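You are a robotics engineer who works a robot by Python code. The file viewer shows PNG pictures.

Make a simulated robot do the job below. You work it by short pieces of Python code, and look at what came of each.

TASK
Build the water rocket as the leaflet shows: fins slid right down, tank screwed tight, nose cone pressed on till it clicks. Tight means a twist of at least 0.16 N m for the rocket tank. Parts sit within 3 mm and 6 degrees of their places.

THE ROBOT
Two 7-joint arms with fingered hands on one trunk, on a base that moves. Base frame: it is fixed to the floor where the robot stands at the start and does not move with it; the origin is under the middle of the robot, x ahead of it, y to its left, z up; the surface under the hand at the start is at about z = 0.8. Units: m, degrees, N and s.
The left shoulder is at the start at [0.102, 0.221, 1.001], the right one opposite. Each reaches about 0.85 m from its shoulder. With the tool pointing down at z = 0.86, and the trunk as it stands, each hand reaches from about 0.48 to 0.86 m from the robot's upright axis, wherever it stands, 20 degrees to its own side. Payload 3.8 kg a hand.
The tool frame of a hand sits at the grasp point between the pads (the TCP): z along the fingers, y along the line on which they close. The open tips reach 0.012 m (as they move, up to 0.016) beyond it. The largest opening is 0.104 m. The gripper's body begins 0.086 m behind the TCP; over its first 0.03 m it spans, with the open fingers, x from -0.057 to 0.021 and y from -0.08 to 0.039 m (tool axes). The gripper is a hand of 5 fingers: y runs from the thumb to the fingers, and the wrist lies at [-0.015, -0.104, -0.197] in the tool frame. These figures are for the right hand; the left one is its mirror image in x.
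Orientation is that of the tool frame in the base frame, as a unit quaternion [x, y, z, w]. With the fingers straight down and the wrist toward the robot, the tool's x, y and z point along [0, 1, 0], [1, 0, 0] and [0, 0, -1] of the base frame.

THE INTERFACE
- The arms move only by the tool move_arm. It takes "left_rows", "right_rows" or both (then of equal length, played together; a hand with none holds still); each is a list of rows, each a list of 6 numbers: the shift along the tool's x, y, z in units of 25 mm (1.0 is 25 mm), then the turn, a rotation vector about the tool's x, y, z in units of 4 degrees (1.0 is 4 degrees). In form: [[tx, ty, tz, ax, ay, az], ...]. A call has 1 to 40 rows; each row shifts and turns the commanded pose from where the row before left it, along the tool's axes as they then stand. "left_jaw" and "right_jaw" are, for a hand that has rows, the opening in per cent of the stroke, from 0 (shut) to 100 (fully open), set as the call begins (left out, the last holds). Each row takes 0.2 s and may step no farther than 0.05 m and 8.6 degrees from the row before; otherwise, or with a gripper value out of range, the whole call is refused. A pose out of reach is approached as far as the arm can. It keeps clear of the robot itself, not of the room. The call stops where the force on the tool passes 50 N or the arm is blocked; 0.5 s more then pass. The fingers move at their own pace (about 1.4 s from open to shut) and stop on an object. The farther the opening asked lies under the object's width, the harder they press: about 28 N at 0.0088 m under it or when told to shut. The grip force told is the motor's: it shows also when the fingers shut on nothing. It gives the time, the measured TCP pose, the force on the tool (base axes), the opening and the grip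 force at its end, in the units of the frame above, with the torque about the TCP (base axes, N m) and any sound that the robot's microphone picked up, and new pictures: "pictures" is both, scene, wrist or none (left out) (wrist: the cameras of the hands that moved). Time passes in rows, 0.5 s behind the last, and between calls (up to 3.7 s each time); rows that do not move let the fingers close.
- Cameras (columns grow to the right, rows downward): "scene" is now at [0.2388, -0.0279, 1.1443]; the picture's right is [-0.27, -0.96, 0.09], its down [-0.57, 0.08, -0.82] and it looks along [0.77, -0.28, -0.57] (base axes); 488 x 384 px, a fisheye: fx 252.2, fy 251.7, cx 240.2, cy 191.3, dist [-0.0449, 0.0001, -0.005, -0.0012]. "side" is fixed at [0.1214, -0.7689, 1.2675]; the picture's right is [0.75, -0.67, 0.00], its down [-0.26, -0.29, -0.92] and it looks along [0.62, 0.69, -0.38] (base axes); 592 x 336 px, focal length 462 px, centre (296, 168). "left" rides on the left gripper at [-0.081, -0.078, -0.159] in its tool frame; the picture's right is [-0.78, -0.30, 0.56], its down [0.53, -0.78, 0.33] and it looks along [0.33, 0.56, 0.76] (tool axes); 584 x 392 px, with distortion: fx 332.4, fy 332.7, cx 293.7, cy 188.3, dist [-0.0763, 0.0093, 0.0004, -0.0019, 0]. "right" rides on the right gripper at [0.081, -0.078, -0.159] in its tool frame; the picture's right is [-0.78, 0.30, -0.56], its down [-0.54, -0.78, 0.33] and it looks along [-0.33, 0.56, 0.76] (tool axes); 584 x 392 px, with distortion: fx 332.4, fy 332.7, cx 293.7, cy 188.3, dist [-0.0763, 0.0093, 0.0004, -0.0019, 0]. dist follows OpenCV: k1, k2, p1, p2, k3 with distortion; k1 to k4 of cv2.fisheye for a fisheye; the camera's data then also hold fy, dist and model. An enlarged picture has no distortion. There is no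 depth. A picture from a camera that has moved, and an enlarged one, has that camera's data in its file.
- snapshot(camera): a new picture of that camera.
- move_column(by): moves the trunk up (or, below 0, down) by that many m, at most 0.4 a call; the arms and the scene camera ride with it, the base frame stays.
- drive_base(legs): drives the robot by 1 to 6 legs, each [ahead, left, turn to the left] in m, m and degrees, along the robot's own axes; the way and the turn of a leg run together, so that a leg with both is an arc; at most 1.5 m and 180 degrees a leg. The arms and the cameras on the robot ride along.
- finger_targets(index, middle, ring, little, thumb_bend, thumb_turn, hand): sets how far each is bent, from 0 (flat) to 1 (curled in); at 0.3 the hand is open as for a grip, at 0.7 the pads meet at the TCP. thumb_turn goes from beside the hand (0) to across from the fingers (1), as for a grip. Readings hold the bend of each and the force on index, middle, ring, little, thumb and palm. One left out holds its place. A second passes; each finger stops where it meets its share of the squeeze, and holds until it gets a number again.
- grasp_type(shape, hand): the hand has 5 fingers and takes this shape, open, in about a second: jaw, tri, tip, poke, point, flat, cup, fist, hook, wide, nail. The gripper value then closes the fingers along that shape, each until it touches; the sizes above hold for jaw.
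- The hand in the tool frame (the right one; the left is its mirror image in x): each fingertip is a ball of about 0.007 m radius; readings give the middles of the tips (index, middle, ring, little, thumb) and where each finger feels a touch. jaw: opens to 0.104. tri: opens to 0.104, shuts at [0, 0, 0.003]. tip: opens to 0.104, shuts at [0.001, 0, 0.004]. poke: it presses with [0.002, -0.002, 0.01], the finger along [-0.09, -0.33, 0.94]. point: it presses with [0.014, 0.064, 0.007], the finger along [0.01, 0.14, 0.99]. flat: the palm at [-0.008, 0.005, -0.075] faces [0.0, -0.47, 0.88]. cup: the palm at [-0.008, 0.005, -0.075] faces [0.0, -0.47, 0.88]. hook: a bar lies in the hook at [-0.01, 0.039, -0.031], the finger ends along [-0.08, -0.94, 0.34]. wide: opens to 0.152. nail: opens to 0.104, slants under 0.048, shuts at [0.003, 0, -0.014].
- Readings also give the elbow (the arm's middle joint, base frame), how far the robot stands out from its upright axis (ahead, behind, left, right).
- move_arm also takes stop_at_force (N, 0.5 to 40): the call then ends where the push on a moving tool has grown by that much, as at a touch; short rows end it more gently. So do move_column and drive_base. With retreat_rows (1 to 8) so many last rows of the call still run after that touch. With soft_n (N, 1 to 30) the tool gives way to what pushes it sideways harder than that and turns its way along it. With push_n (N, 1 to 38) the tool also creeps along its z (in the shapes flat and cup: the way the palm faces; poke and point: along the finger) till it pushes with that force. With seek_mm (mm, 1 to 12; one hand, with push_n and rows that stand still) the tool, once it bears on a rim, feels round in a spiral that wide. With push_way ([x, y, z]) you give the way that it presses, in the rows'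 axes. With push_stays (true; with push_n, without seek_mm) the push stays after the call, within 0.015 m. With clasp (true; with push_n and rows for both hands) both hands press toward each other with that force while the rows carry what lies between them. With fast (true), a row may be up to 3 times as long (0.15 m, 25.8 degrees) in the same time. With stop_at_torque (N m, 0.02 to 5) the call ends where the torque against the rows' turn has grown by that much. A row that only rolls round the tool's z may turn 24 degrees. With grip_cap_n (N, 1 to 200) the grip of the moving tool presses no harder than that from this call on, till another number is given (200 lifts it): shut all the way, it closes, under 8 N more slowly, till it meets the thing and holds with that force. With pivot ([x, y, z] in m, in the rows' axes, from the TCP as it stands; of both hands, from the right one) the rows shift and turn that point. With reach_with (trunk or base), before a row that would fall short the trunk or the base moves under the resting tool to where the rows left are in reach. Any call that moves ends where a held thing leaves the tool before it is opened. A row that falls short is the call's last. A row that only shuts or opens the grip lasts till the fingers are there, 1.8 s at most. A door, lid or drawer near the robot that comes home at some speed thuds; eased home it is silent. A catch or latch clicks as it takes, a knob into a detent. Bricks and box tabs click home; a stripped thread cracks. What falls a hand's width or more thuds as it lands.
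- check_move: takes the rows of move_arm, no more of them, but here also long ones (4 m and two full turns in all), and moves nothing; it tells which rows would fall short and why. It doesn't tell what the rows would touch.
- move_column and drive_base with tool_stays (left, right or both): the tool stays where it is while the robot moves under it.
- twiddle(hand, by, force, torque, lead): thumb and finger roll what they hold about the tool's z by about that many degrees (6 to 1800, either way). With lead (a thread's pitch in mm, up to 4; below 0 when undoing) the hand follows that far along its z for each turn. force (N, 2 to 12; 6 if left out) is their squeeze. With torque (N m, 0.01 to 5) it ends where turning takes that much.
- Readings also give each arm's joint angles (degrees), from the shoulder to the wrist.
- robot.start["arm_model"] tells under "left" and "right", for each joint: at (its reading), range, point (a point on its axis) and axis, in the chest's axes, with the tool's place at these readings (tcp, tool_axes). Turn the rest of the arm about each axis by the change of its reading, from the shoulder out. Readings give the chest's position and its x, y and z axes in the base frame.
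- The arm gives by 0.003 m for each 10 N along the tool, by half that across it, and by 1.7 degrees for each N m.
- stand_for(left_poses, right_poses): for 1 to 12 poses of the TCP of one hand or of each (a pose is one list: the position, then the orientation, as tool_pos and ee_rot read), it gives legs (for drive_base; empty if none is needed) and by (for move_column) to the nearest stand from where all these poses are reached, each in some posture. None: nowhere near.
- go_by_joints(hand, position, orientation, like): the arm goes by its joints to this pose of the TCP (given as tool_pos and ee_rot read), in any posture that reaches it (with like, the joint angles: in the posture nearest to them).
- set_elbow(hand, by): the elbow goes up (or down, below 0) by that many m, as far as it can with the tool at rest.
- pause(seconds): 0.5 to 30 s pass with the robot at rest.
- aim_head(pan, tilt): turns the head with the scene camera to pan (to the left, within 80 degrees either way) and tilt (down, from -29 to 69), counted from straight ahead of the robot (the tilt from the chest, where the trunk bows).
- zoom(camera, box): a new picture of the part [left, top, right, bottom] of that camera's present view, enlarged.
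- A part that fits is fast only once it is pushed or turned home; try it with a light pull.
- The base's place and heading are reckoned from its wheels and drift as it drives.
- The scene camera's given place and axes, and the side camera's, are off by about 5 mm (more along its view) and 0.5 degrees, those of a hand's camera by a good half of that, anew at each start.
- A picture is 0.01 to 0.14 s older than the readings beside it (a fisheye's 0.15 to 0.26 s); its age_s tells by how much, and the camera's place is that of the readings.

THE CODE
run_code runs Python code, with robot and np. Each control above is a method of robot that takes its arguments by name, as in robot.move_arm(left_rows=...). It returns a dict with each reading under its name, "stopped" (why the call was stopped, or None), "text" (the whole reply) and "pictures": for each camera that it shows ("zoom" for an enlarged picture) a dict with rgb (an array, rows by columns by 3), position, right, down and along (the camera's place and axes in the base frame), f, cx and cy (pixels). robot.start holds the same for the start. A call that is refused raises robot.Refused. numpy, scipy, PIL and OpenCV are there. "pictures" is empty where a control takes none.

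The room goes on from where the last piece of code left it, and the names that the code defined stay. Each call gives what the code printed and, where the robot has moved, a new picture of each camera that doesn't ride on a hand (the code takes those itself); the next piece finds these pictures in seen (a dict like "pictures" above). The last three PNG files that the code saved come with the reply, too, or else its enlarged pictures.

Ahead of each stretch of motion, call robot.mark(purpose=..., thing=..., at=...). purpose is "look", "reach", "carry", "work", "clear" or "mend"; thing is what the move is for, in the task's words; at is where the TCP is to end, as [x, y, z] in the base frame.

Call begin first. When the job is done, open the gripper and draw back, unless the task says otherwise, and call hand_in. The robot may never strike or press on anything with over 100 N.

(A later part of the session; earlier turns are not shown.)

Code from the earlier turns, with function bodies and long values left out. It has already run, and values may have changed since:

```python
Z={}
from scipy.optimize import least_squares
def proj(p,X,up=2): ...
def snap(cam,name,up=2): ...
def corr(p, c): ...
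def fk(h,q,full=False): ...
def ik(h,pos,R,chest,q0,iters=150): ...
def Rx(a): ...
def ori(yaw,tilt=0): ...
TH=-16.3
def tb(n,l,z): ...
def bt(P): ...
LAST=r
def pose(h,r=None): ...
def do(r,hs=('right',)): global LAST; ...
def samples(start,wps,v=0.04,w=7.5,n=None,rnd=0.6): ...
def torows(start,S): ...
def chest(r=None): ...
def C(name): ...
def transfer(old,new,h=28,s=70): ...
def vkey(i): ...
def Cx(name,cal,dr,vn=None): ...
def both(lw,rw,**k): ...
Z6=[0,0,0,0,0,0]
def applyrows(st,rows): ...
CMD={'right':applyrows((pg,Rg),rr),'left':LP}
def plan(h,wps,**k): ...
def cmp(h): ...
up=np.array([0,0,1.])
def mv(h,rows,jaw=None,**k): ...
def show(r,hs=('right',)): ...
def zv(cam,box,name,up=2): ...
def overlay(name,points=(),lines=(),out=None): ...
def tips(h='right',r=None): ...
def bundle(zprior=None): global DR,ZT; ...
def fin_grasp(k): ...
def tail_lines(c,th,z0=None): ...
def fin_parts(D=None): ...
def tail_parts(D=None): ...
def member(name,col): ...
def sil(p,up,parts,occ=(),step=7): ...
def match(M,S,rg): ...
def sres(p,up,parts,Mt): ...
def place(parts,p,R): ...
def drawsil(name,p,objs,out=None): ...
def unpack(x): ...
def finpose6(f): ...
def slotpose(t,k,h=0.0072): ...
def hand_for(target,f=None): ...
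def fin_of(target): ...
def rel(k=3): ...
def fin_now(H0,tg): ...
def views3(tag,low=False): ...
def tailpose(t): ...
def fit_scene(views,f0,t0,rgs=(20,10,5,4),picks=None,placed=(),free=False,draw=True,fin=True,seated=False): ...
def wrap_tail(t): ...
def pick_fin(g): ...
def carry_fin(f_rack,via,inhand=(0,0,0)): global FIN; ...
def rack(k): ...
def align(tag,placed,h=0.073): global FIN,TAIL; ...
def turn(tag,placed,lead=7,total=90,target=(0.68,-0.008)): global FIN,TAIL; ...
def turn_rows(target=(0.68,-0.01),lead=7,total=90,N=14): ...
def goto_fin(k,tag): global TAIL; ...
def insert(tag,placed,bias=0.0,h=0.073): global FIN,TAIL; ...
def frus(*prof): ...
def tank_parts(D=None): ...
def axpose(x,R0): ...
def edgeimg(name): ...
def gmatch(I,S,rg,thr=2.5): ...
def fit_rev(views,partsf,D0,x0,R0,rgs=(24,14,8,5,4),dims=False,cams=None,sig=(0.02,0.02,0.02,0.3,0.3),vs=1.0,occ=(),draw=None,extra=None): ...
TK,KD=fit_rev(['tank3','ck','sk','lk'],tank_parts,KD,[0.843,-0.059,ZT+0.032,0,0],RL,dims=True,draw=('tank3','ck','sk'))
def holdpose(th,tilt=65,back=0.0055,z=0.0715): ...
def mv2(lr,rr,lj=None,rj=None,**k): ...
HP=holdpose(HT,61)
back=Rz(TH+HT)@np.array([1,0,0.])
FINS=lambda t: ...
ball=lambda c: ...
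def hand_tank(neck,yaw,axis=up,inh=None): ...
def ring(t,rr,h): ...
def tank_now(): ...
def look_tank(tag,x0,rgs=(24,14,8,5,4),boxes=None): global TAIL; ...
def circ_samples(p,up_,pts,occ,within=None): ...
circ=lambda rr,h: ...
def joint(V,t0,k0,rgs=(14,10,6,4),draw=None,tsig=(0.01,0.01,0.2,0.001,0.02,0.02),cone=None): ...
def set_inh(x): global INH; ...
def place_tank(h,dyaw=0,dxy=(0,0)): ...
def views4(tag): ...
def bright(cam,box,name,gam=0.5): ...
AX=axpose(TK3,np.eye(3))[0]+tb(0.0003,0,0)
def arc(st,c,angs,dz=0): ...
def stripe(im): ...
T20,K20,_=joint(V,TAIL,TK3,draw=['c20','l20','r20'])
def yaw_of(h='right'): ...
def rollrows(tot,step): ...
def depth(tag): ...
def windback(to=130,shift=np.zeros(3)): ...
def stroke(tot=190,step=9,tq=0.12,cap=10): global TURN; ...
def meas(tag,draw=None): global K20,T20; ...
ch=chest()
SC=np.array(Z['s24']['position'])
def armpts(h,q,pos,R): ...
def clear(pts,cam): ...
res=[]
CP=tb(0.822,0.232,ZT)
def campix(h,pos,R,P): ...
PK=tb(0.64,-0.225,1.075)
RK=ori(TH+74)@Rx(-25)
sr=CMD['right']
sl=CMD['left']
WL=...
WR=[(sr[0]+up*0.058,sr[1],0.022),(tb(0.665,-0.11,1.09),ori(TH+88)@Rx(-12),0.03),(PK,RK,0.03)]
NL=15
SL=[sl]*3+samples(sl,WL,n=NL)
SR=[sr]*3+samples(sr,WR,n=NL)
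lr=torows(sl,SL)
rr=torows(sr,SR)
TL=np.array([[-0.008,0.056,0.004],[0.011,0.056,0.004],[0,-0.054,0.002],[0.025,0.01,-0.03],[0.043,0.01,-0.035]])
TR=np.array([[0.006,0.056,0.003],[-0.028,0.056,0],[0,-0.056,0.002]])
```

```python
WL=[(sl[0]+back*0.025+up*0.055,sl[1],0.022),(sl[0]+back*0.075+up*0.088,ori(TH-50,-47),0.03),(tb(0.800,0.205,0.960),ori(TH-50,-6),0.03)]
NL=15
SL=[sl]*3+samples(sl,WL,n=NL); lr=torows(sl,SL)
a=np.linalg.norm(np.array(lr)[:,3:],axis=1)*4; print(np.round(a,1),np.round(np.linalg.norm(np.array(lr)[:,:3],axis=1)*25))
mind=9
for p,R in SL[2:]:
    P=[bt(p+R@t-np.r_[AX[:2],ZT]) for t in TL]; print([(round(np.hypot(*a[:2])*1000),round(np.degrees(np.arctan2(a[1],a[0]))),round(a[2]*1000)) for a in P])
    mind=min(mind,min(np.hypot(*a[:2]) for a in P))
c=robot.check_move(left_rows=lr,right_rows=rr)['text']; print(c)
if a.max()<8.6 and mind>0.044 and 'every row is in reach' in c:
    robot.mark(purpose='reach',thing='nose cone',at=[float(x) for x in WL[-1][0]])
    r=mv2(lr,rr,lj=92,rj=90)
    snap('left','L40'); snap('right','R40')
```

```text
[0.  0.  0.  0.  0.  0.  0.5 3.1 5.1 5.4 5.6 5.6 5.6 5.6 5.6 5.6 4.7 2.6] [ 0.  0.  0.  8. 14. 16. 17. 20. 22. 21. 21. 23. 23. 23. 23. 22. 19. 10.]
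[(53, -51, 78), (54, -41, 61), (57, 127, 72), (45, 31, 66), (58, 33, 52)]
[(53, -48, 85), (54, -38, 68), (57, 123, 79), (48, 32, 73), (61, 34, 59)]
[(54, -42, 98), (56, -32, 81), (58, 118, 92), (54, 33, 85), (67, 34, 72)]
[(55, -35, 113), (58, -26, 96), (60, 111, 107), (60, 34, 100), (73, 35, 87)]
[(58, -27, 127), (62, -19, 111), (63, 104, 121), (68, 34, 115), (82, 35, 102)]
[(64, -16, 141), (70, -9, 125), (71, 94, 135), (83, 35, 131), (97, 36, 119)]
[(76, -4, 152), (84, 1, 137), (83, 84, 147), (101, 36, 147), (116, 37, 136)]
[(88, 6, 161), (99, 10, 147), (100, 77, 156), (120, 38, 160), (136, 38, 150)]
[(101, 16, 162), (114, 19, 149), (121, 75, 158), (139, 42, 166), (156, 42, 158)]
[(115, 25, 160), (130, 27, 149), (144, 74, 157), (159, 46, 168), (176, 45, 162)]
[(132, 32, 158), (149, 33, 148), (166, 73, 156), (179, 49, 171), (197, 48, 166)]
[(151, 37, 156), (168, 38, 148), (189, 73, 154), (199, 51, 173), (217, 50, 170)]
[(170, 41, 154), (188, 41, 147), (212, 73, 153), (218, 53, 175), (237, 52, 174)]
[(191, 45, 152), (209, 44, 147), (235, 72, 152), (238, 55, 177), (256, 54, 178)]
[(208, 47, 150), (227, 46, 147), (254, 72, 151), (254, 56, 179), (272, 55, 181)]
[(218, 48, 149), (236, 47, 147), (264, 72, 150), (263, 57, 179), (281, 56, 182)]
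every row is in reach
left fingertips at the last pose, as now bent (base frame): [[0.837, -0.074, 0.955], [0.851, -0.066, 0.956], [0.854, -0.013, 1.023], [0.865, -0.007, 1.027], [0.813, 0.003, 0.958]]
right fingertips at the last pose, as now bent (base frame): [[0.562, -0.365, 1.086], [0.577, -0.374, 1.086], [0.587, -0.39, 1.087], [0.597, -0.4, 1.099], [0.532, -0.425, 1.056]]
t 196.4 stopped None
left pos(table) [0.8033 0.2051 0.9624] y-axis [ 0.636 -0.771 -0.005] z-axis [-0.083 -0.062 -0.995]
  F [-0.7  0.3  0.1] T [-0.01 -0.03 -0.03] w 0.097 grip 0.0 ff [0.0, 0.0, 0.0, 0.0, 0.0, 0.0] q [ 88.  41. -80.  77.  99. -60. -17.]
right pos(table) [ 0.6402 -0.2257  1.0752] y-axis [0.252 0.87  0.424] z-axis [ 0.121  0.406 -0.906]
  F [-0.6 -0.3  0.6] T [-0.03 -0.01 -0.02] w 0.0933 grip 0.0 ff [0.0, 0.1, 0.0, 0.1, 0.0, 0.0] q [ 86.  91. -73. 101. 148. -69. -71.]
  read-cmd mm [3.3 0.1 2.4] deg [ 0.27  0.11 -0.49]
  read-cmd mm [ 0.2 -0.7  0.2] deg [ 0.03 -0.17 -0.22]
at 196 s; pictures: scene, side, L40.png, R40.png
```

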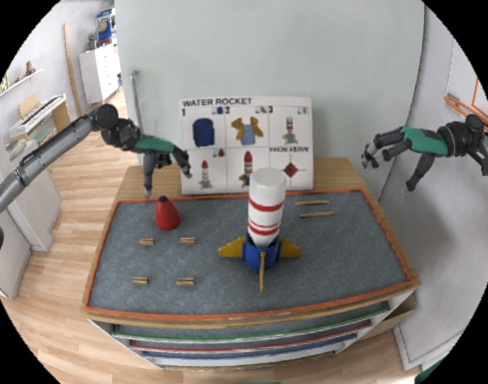

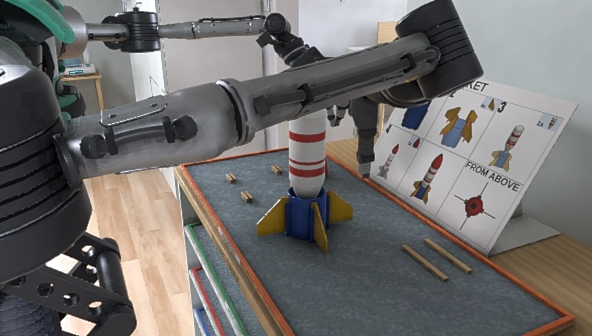

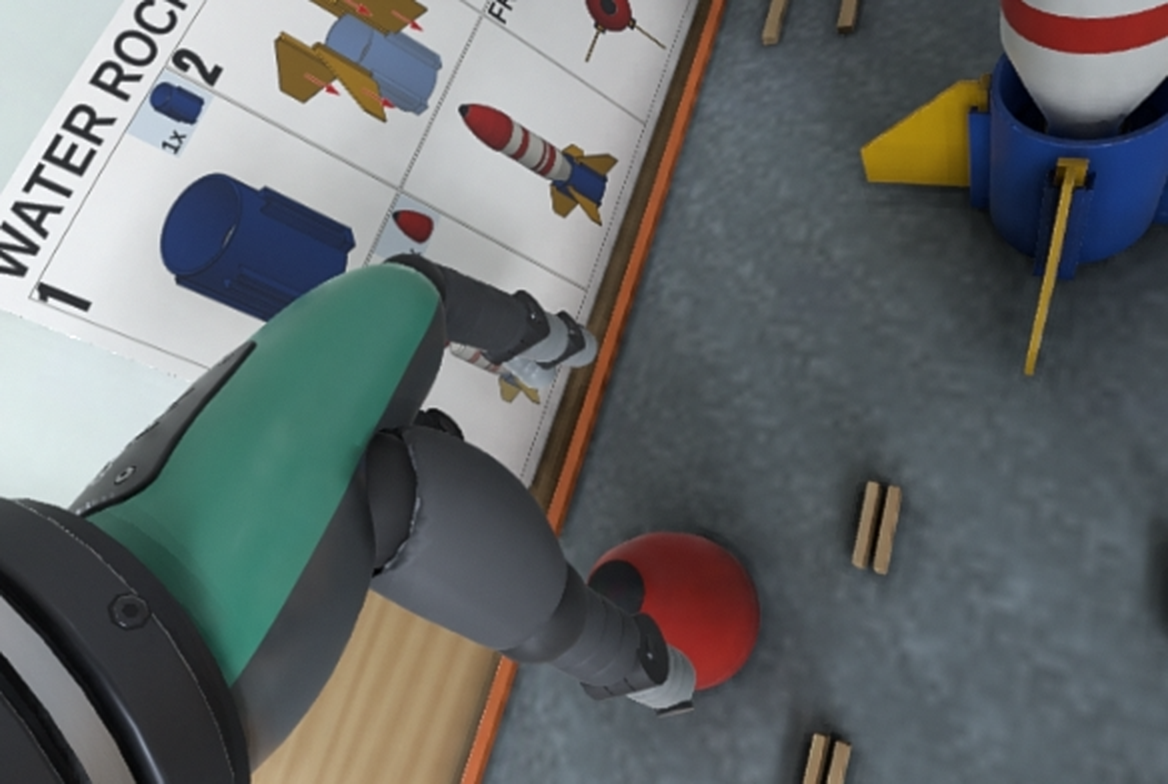

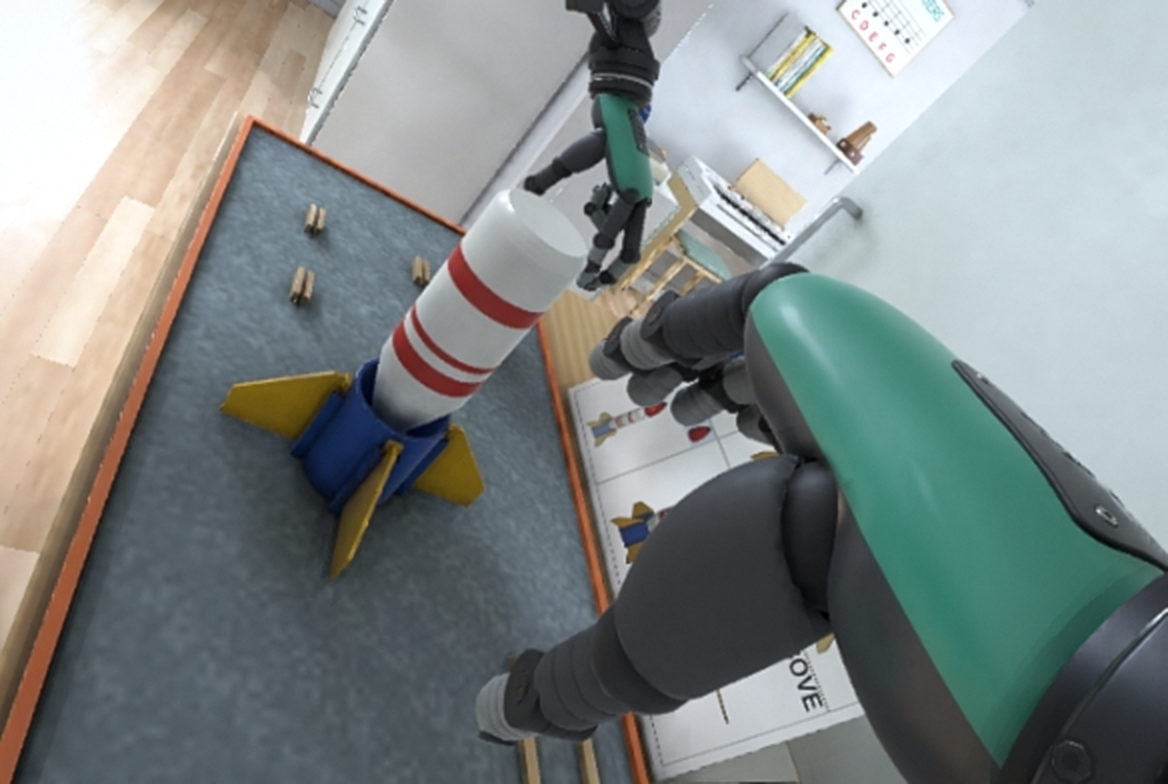

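```python
zv('scene',[140,185,200,240],'cn'); zv('left',[270,250,410,360],'ln'); zv('left',[215,35,325,125],'lleaf')
```

```text
at 196 s; pictures: cn.png, ln.png, lleaf.png
```

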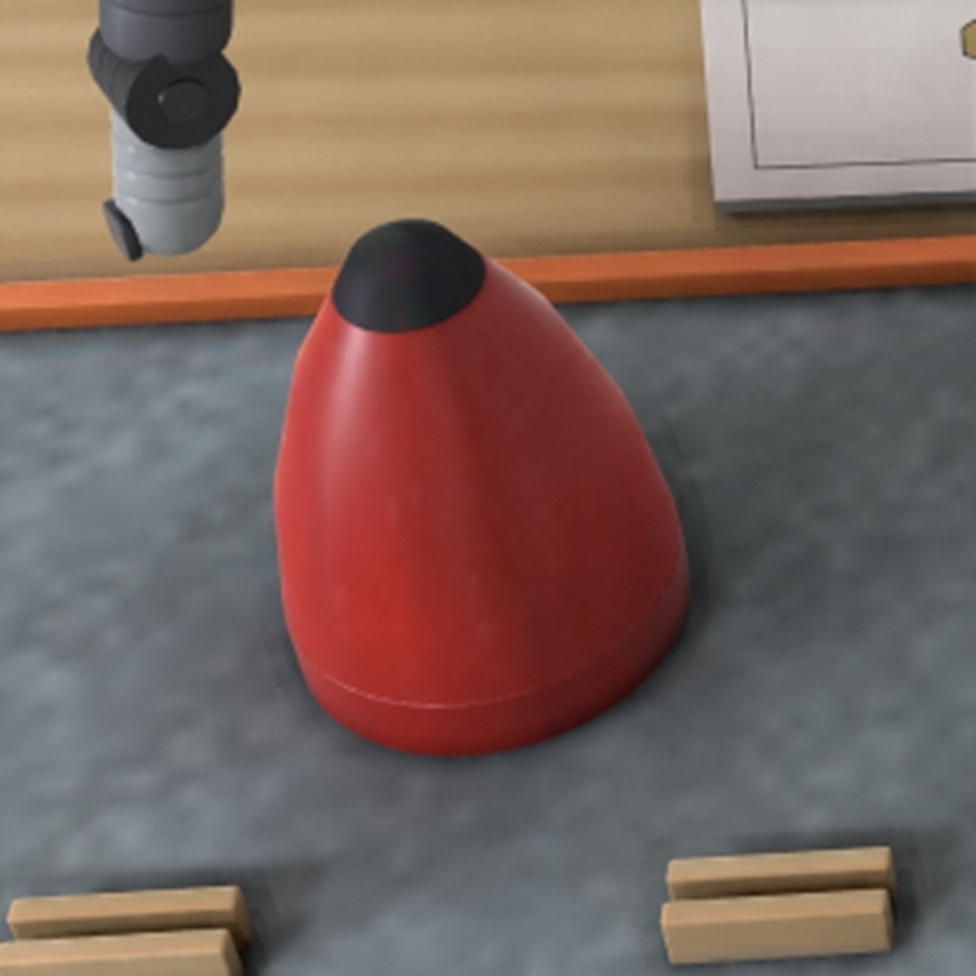

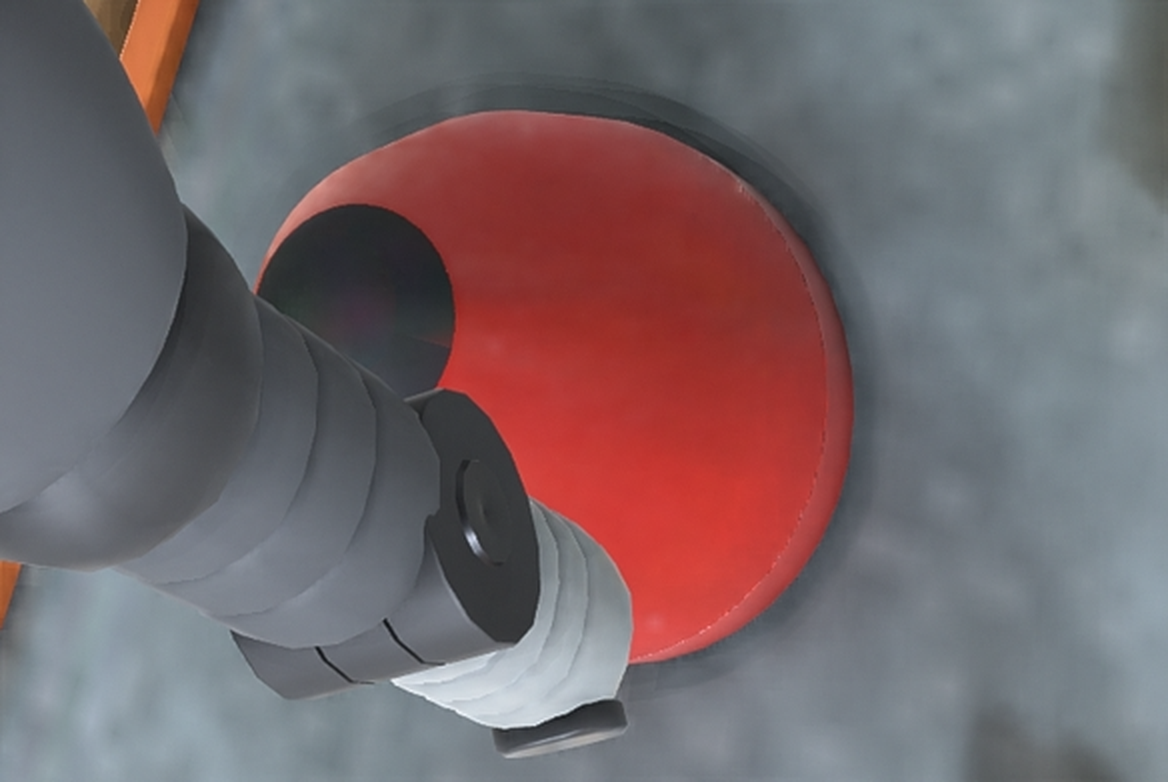

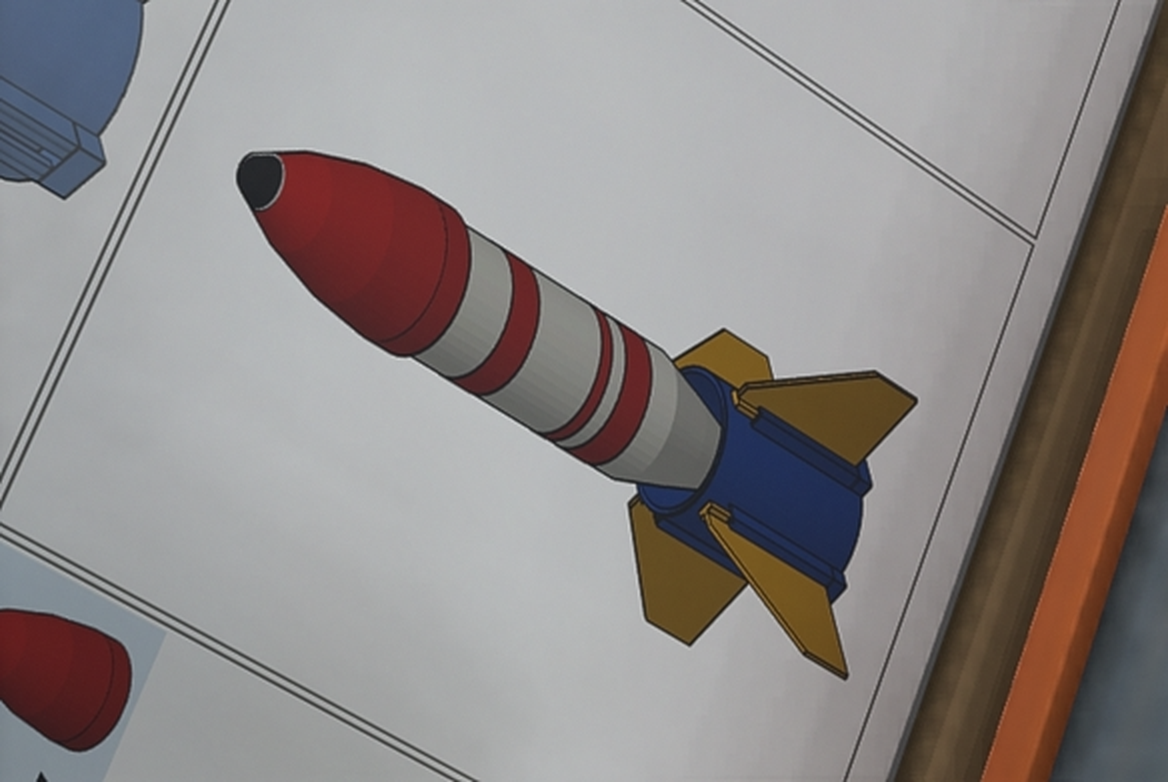

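```python
ND=dict(R=0.0352,h0=0.012,h1=0.040,r1=0.0315,h2=0.066,r2=0.022,h3=0.081,r3=0.012)
def cone_parts(D=None):
    D=D or ND
    return [frus((0,D['R']),(D['h0'],D['R']),(D['h1'],D['r1']),(D['h2'],D['r2']),(D['h3'],D['r3']))]
V=['cn','ln']; CV=[C(v) for v in V]; MR=[member(v,'r') for v in V]; keys=list(ND)
# hand-picked points on the seam and on the black tip's border
seam={'cn':[(312,673),(360,694),(420,706),(480,702),(560,679),(620,643),(662,598)],'ln':[(741,187),(790,250),(817,315),(827,400),(813,490),(776,567),(725,616),(670,648)]}
blk={'cn':[(331,292),(345,319),(375,332),(410,331),(450,316),(480,290),(486,266)],'ln':[(259,288),(281,244),(320,212),(365,204),(410,222),(443,263),(455,320),(447,368)]}
def circ_res(p,c,r,pts):
    t=np.linspace(0,2*np.pi,720); u=proj(p,c+np.stack([r*np.cos(t),r*np.sin(t),0*t],1),2)
    return np.array([np.linalg.norm(u-np.array(q),axis=1).min()*np.sign(np.linalg.norm(np.array(q)-u.mean(0))-np.linalg.norm(u[np.linalg.norm(u-np.array(q),axis=1).argmin()]-u.mean(0))) for q in pts])
x=np.r_[0.822,0.232,[ND[k] for k in keys],np.zeros(12)]; xi=x.copy()
def un(x):
    D=dict(zip(keys,x[2:10])); return [corr(c,x[10+6*i:16+6*i]) for i,c in enumerate(CV)],D,place(cone_parts(D),tb(x[0],x[1],ZT),np.eye(3))
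for rg in (50,25,12,8):
    P,D,K=un(x); Mt=[[m for m in match(M,sil(p,2,K,step=9),rg) if not (v=='cn' and m[4][1]<335) and not (v=='ln' and m[4][0]<640 and m[4][1]>270)] for v,p,M in zip(V,P,MR)]
    def res(x):
        P,D,K=un(x); e=[sres(p,2,K,m)/3 for p,m in zip(P,Mt)]
        for v,p in zip(V,P): e+=[circ_res(p,tb(x[0],x[1],ZT+D['h0']),D['R'],seam[v]),circ_res(p,tb(x[0],x[1],ZT+D['h3']),D['r3'],blk[v])]
        return np.r_[np.concatenate(e)/2,(x[10:].reshape(-1,6)/np.array([0.0008]*3+[0.003]*3)).ravel(),(x[2:10]-xi[2:10])/0.005]
    s=least_squares(res,x,x_scale=0.001,loss='soft_l1',diff_step=None,max_nfev=30); x=s.x
P,ND,K=un(x); print(np.round(x[:2],4),{k:round(float(v)*1000,1) for k,v in ND.items()},np.round(x[10:]*1000,1),np.median(np.abs(s.fun)))
CP=tb(x[0],x[1],ZT)
for v,p in zip(V,P): drawsil(v,p,[(K,(0,255,0)),(place([frus((ND['h0'],ND['R']))],CP,np.eye(3)),(255,255,0)),(place([frus((ND['h3'],ND['r3']))],CP,np.eye(3)),(255,255,0))])
u=np.array([[404,220]]); print('tip',[np.round(proj(P[0],(CP+up*h)[None],2)) for h in (0.085,0.09,0.095)])
```

```text
[0.8219 0.2341] {'R': 35.7, 'h0': 13.1, 'h1': 38.9, 'r1': 32.0, 'h2': 65.2, 'r2': 22.9, 'h3': 82.6, 'r3': 12.9} [-0.3  0.3  0.3 -0.3 -1.1 -2.5 -0.2 -0.8 -1.1  0.2  1.7  0.2] 0.11560924268656514
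tip [array([[405., 272.]]), array([[399., 251.]]), array([[394., 229.]])]
at 196 s; pictures: cn.png, ln.png
```

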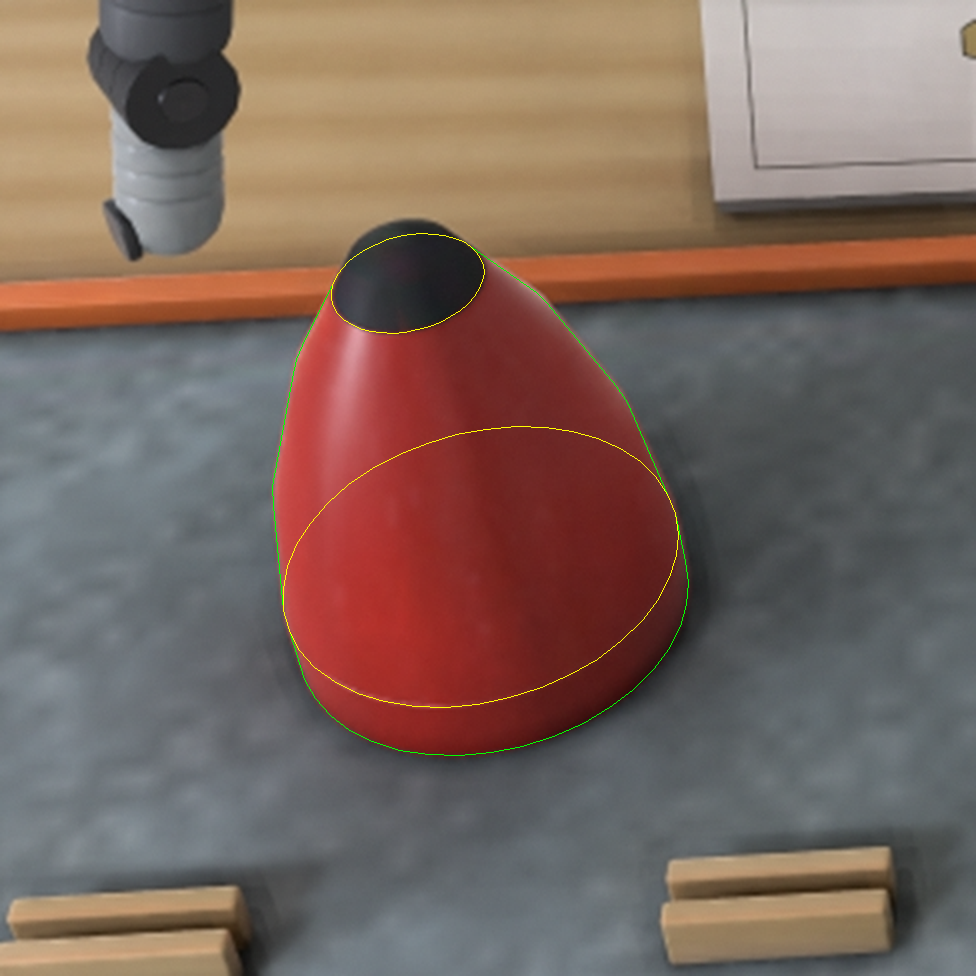

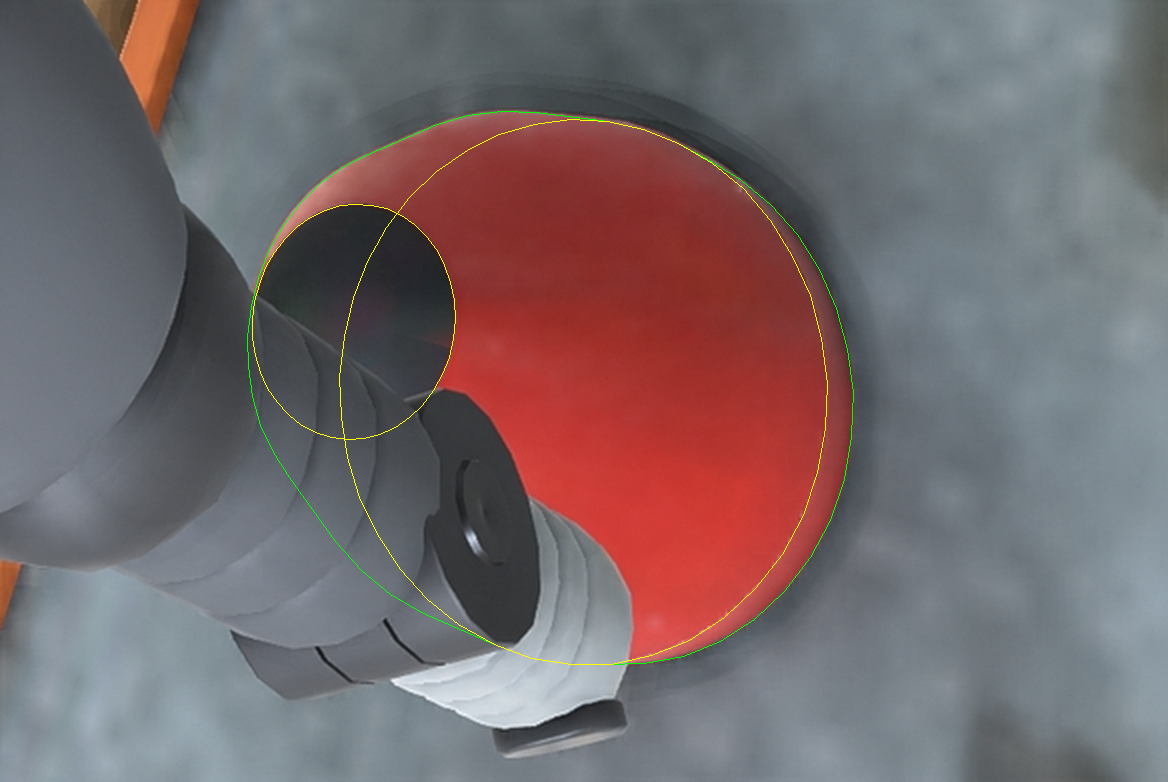

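```python
GP=CP+up*0.029; RG=ori(TH-50)
robot.mark(purpose='reach',thing='nose cone',at=[float(x) for x in GP])
r=do(robot.grasp_type(shape='jaw',hand='left'),('left',)); cmp('left')
p,R=pose('left'); CMD['left']=(0.3*CMD['left'][0]+0.7*p,CMD['left'][1])
rows=plan('left',[(CP+up*0.105+tb(-0.002,-0.003,0),RG,0.022),(GP,RG,0.017)])
print(len(rows))
r=mv('left',rows,jaw=96)
zv('scene',[125,150,215,245],'cn2'); zv('left',[200,120,460,392],'ln2')
```

```text
t 197.3 stopped None
left pos(table) [0.8033 0.2048 0.9623] y-axis [ 0.636 -0.771 -0.005] z-axis [-0.084 -0.063 -0.994]
  F [ 0.7 -0.1 -0.6] T [ 0.02  0.02 -0.02] w 0.0976 grip 0.0 ff [0.0, 0.1, 0.0, 0.0, 0.0, 0.0] q [ 88.  41. -80.  77.  99. -60. -17.]
  read-cmd mm [ 3.3 -0.2  2.3] deg [ 0.22  0.21 -0.49]
9
t 199.6 stopped None
left pos(table) [0.8199 0.2333 0.8357] y-axis [ 0.638 -0.77  -0.009] z-axis [-0.009  0.004 -1.   ]
  F [-0.3 -0.6 -0.2] T [ 0.02 -0.    0.03] w 0.0982 grip 0.1 ff [0.0, 0.1, 0.0, 0.0, 0.0, 0.0] q [ 78.  39. -84.  70.  95. -46. -28.]
  read-cmd mm [-2.  -0.8 -1.3] deg [ 0.24  0.52 -0.38]
at 200 s; pictures: scene, side, cn2.png, ln2.png
```

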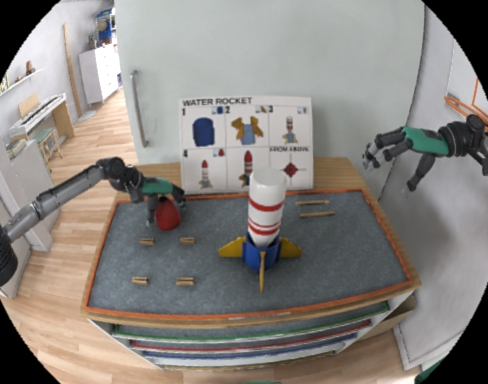

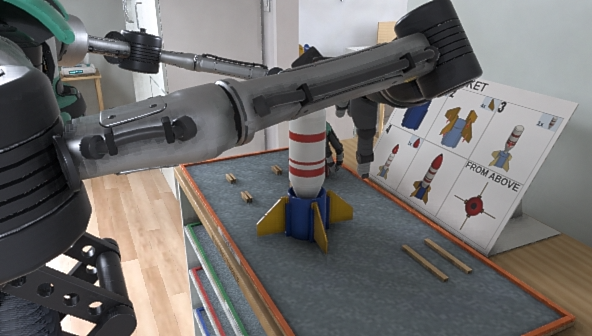

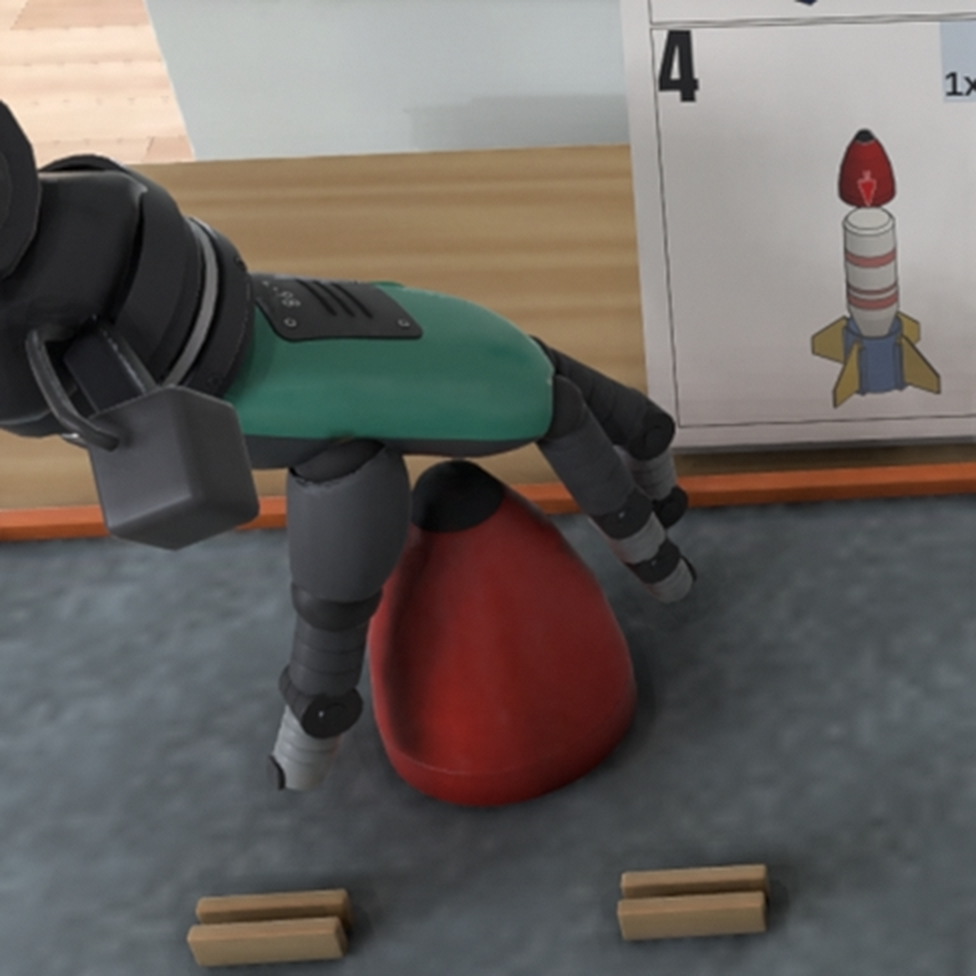

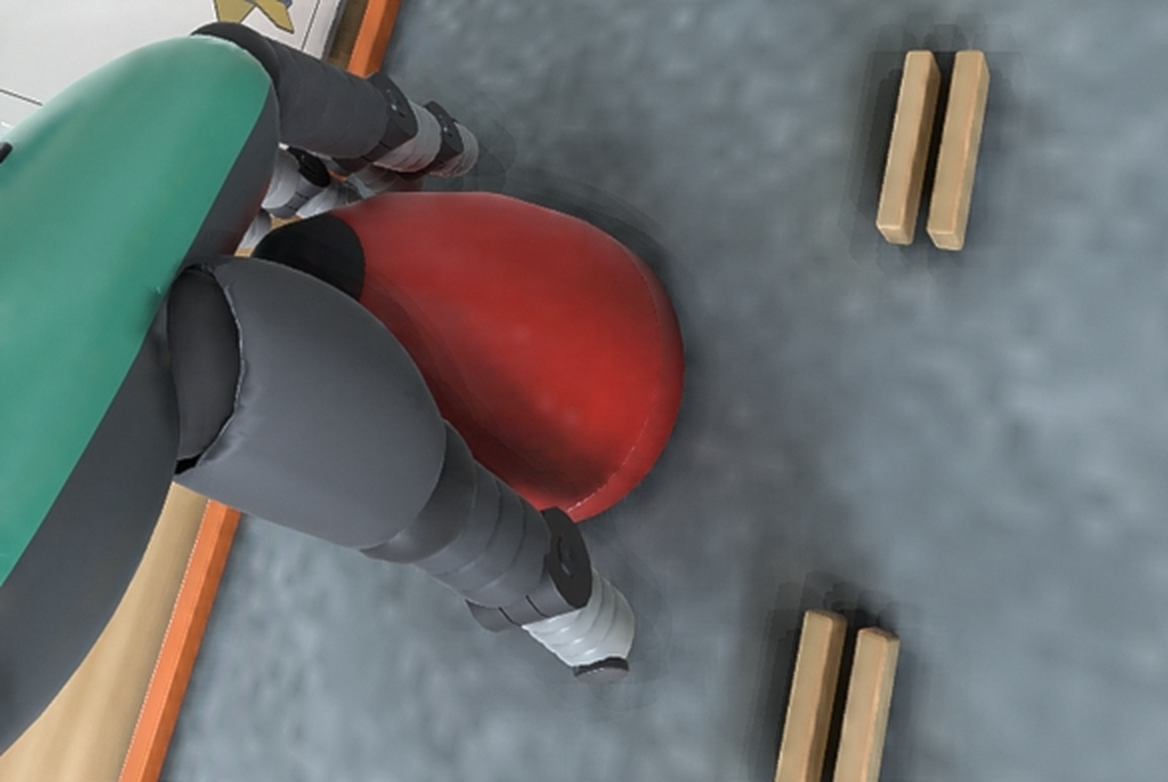

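```python
CMD['left']=(pose('left')[0],CMD['left'][1])
r=mv('left',[list(Z6)]*2,jaw=46,grip_cap_n=12) if False else mv('left',[list(Z6)],jaw=46,grip_cap_n=12)
print(r['left_fingertips'],r['left_touch'])
zv('scene',[125,150,215,245],'cn3'); zv('left',[200,120,460,392],'ln3')
def fitcone(V,x0,rgs=(20,10,6,4),sig=(0.02,0.02,0.02,0.3,0.3),mask=None):
    CV=[C(v) for v in V]; MR=[member(v,'r') for v in V]; nv=len(V); x=np.r_[x0,np.zeros(6*nv)]; xi=x.copy()
    def un(x): return [corr(c,x[5+6*i:11+6*i]) for i,c in enumerate(CV)],place(cone_parts(),*axpose(x,np.eye(3)))
    for rg in rgs:
        P,K=un(x); Mt=[match(M,sil(p,2,K,step=8),rg) for p,M in zip(P,MR)]; c=max(1.5,rg/4)
        def res(x):
            P,K=un(x); e=np.concatenate([sres(p,2,K,m) for p,m in zip(P,Mt)])
            return np.r_[np.sign(e)*c*np.sqrt(np.log1p((e/c)**2))/3,(x[5:].reshape(-1,6)/np.array([0.0008]*3+[0.003]*3)).ravel(),(x[:5]-xi[:5])/np.array(sig)]
        s=least_squares(res,x,x_scale=0.001,max_nfev=20); x=s.x
    P,K=un(x); print([len(m) for m in Mt],'pose',np.round(x[:3],4),'tilt',np.round(np.degrees(x[3:5]),1),'med',round(3*np.median(np.abs(s.fun)),2))
    for v,p in zip(V,P): drawsil(v,p,[(K,(0,255,0)),(place([frus((ND['h0'],ND['R']))],*axpose(x,np.eye(3))),(255,255,0)),(place([frus((ND['h3'],ND['r3']))],*axpose(x,np.eye(3))),(255,255,0))])
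    return x[:5]
N3=fitcone(['cn3','ln3'],np.r_[bt(CP),0,0])
p,R=pose('left'); pn,Rn=axpose(N3,np.eye(3)); print('in hand',np.round(1000*R.T@(pn-p),1),np.round(np.degrees(R.T@Rn[:,2])[:2],1))
```

```text
t 200.9 stopped None
left pos(table) [0.8199 0.2335 0.8355] y-axis [ 0.638 -0.77  -0.009] z-axis [-0.009  0.004 -1.   ]
  F [-0.9  0.1  0.1] T [-0.02 -0.02 -0.05] w 0.0638 grip 11.7 ff [2.6, 2.3, 0.1, 0.1, 5.3, 0.0] q [ 78.  39. -84.  70.  95. -46. -27.]
  read-cmd mm [ 0.   0.2 -0.2] deg [ 0.24  0.52 -0.38]
[[-0.0059, 0.0375, 0.004], [0.0108, 0.0361, 0.0035], [0.0276, 0.0328, -0.0001], [0.0422, 0.0325, -0.0109], [-0.0004, -0.0419, 0.0027]] [[-0.0052, 0.0321, 0.0044], [0.0086, 0.031, 0.0049], None, None, [-0.0009, -0.0365, 0.0042]]
[65, 67] pose [0.8194 0.2375 0.8083] tilt [ 0.6 -2.4] med 0.54
in hand [ 2.3 -3.1 27.2] [-2.5 -1.6]
at 201 s; pictures: scene, side, cn3.png, ln3.png
```

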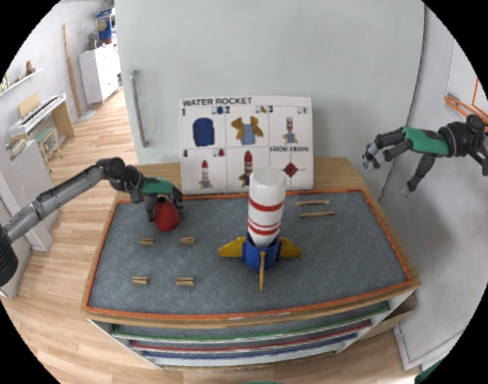

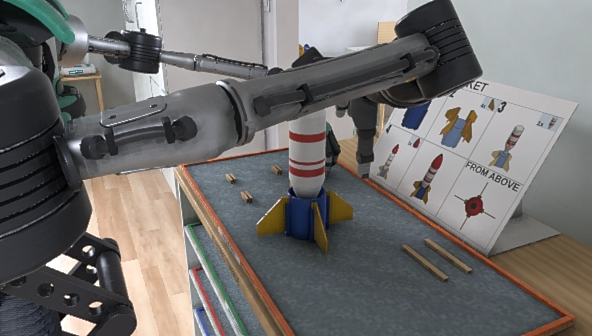

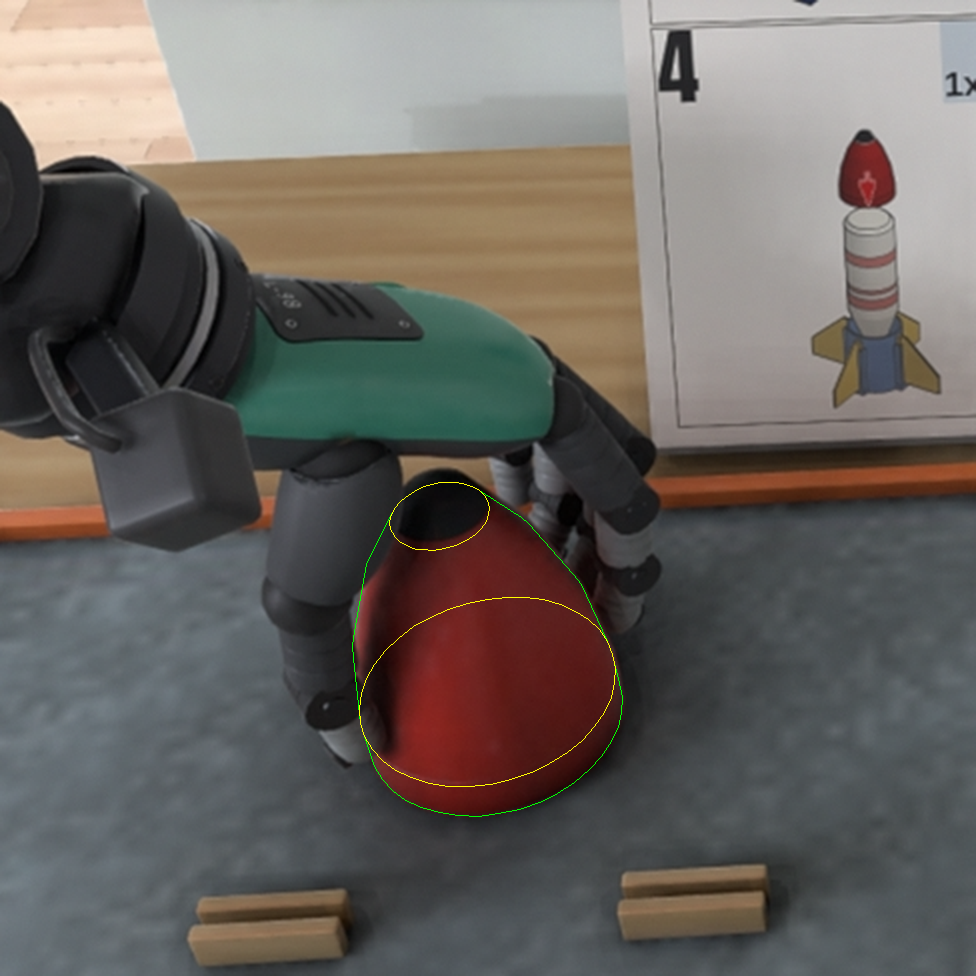

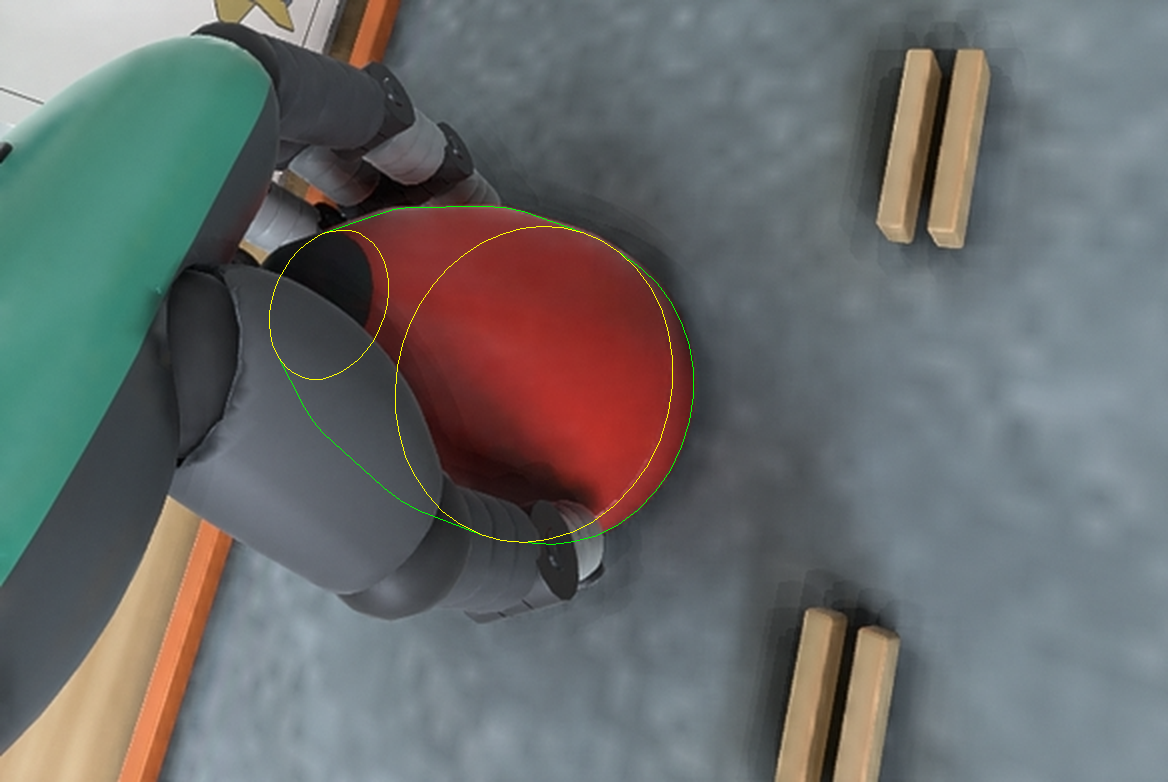

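```python
zv('scene',[215,150,315,300],'c41'); zv('right',[90,70,320,300],'r41'); zv('side',[250,110,360,260],'s41')
T41,K41,_=joint(['c41','r41','s41'],T20,K20,draw=['c41','r41'])
pk,Rk=axpose(K41,np.eye(3)); TOP=pk+Rk[:,2]*KD['L']; print('top',bt(TOP))
INC=np.array([0.0015,-0.0025,0.0275])
HV=TOP+up*0.012-RG@INC
st=CMD['left']
W=[(st[0]+up*0.05,RG,0.022),(tb(0.795,0.185,1.045),RG,0.04),(tb(0.735,0.09,1.118),RG,0.035),(HV+up*0.017,RG,0.025),(HV,RG,0.012)]
S=samples(st,W); rows=torows(st,S); print(len(rows))
for p,R in S: b=p+R@INC; print(round(1000*np.linalg.norm((b-TOP)[:2])),round(1000*(b-TOP)[2]),end=' | ')
print(robot.check_move(left_rows=rows)['text'])
```

```text
matches [[33, 28, 24], [71, 89, 63], [26, 28, 28], [0, 0, 0]] med px 0.34 dev [0.3 0.3 0.1] rin 0.0327
tail [ 0.6836 -0.004 ] -5.1 dz 0.1 tilt [ 0.4 -0. ]  neck [ 0.6834 -0.0049  0.8502]
neck in tail frame mm [-0.2 -0.6 42. ] axis vs tail [0.1 0.5] vs vertical [0.1 0. ]
top [ 0.6837 -0.0049  1.0545]
18
277 -237 | 277 -218 | 274 -194 | 265 -161 | 252 -124 | 240 -88 | 225 -52 | 204 -26 | 176 -7 | 147 12 | 119 28 | 93 34 | 69 33 | 44 32 | 21 30 | 4 25 | 0 17 | 0 12 | every row is in reach
left fingertips at the last pose, as now bent (base frame): [[0.664, -0.235, 1.09], [0.679, -0.227, 1.09], [0.692, -0.217, 1.094], [0.706, -0.212, 1.106], [0.638, -0.16, 1.091]]
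at 201 s; pictures: scene, side, s41.png, c41.png, r41.png
```

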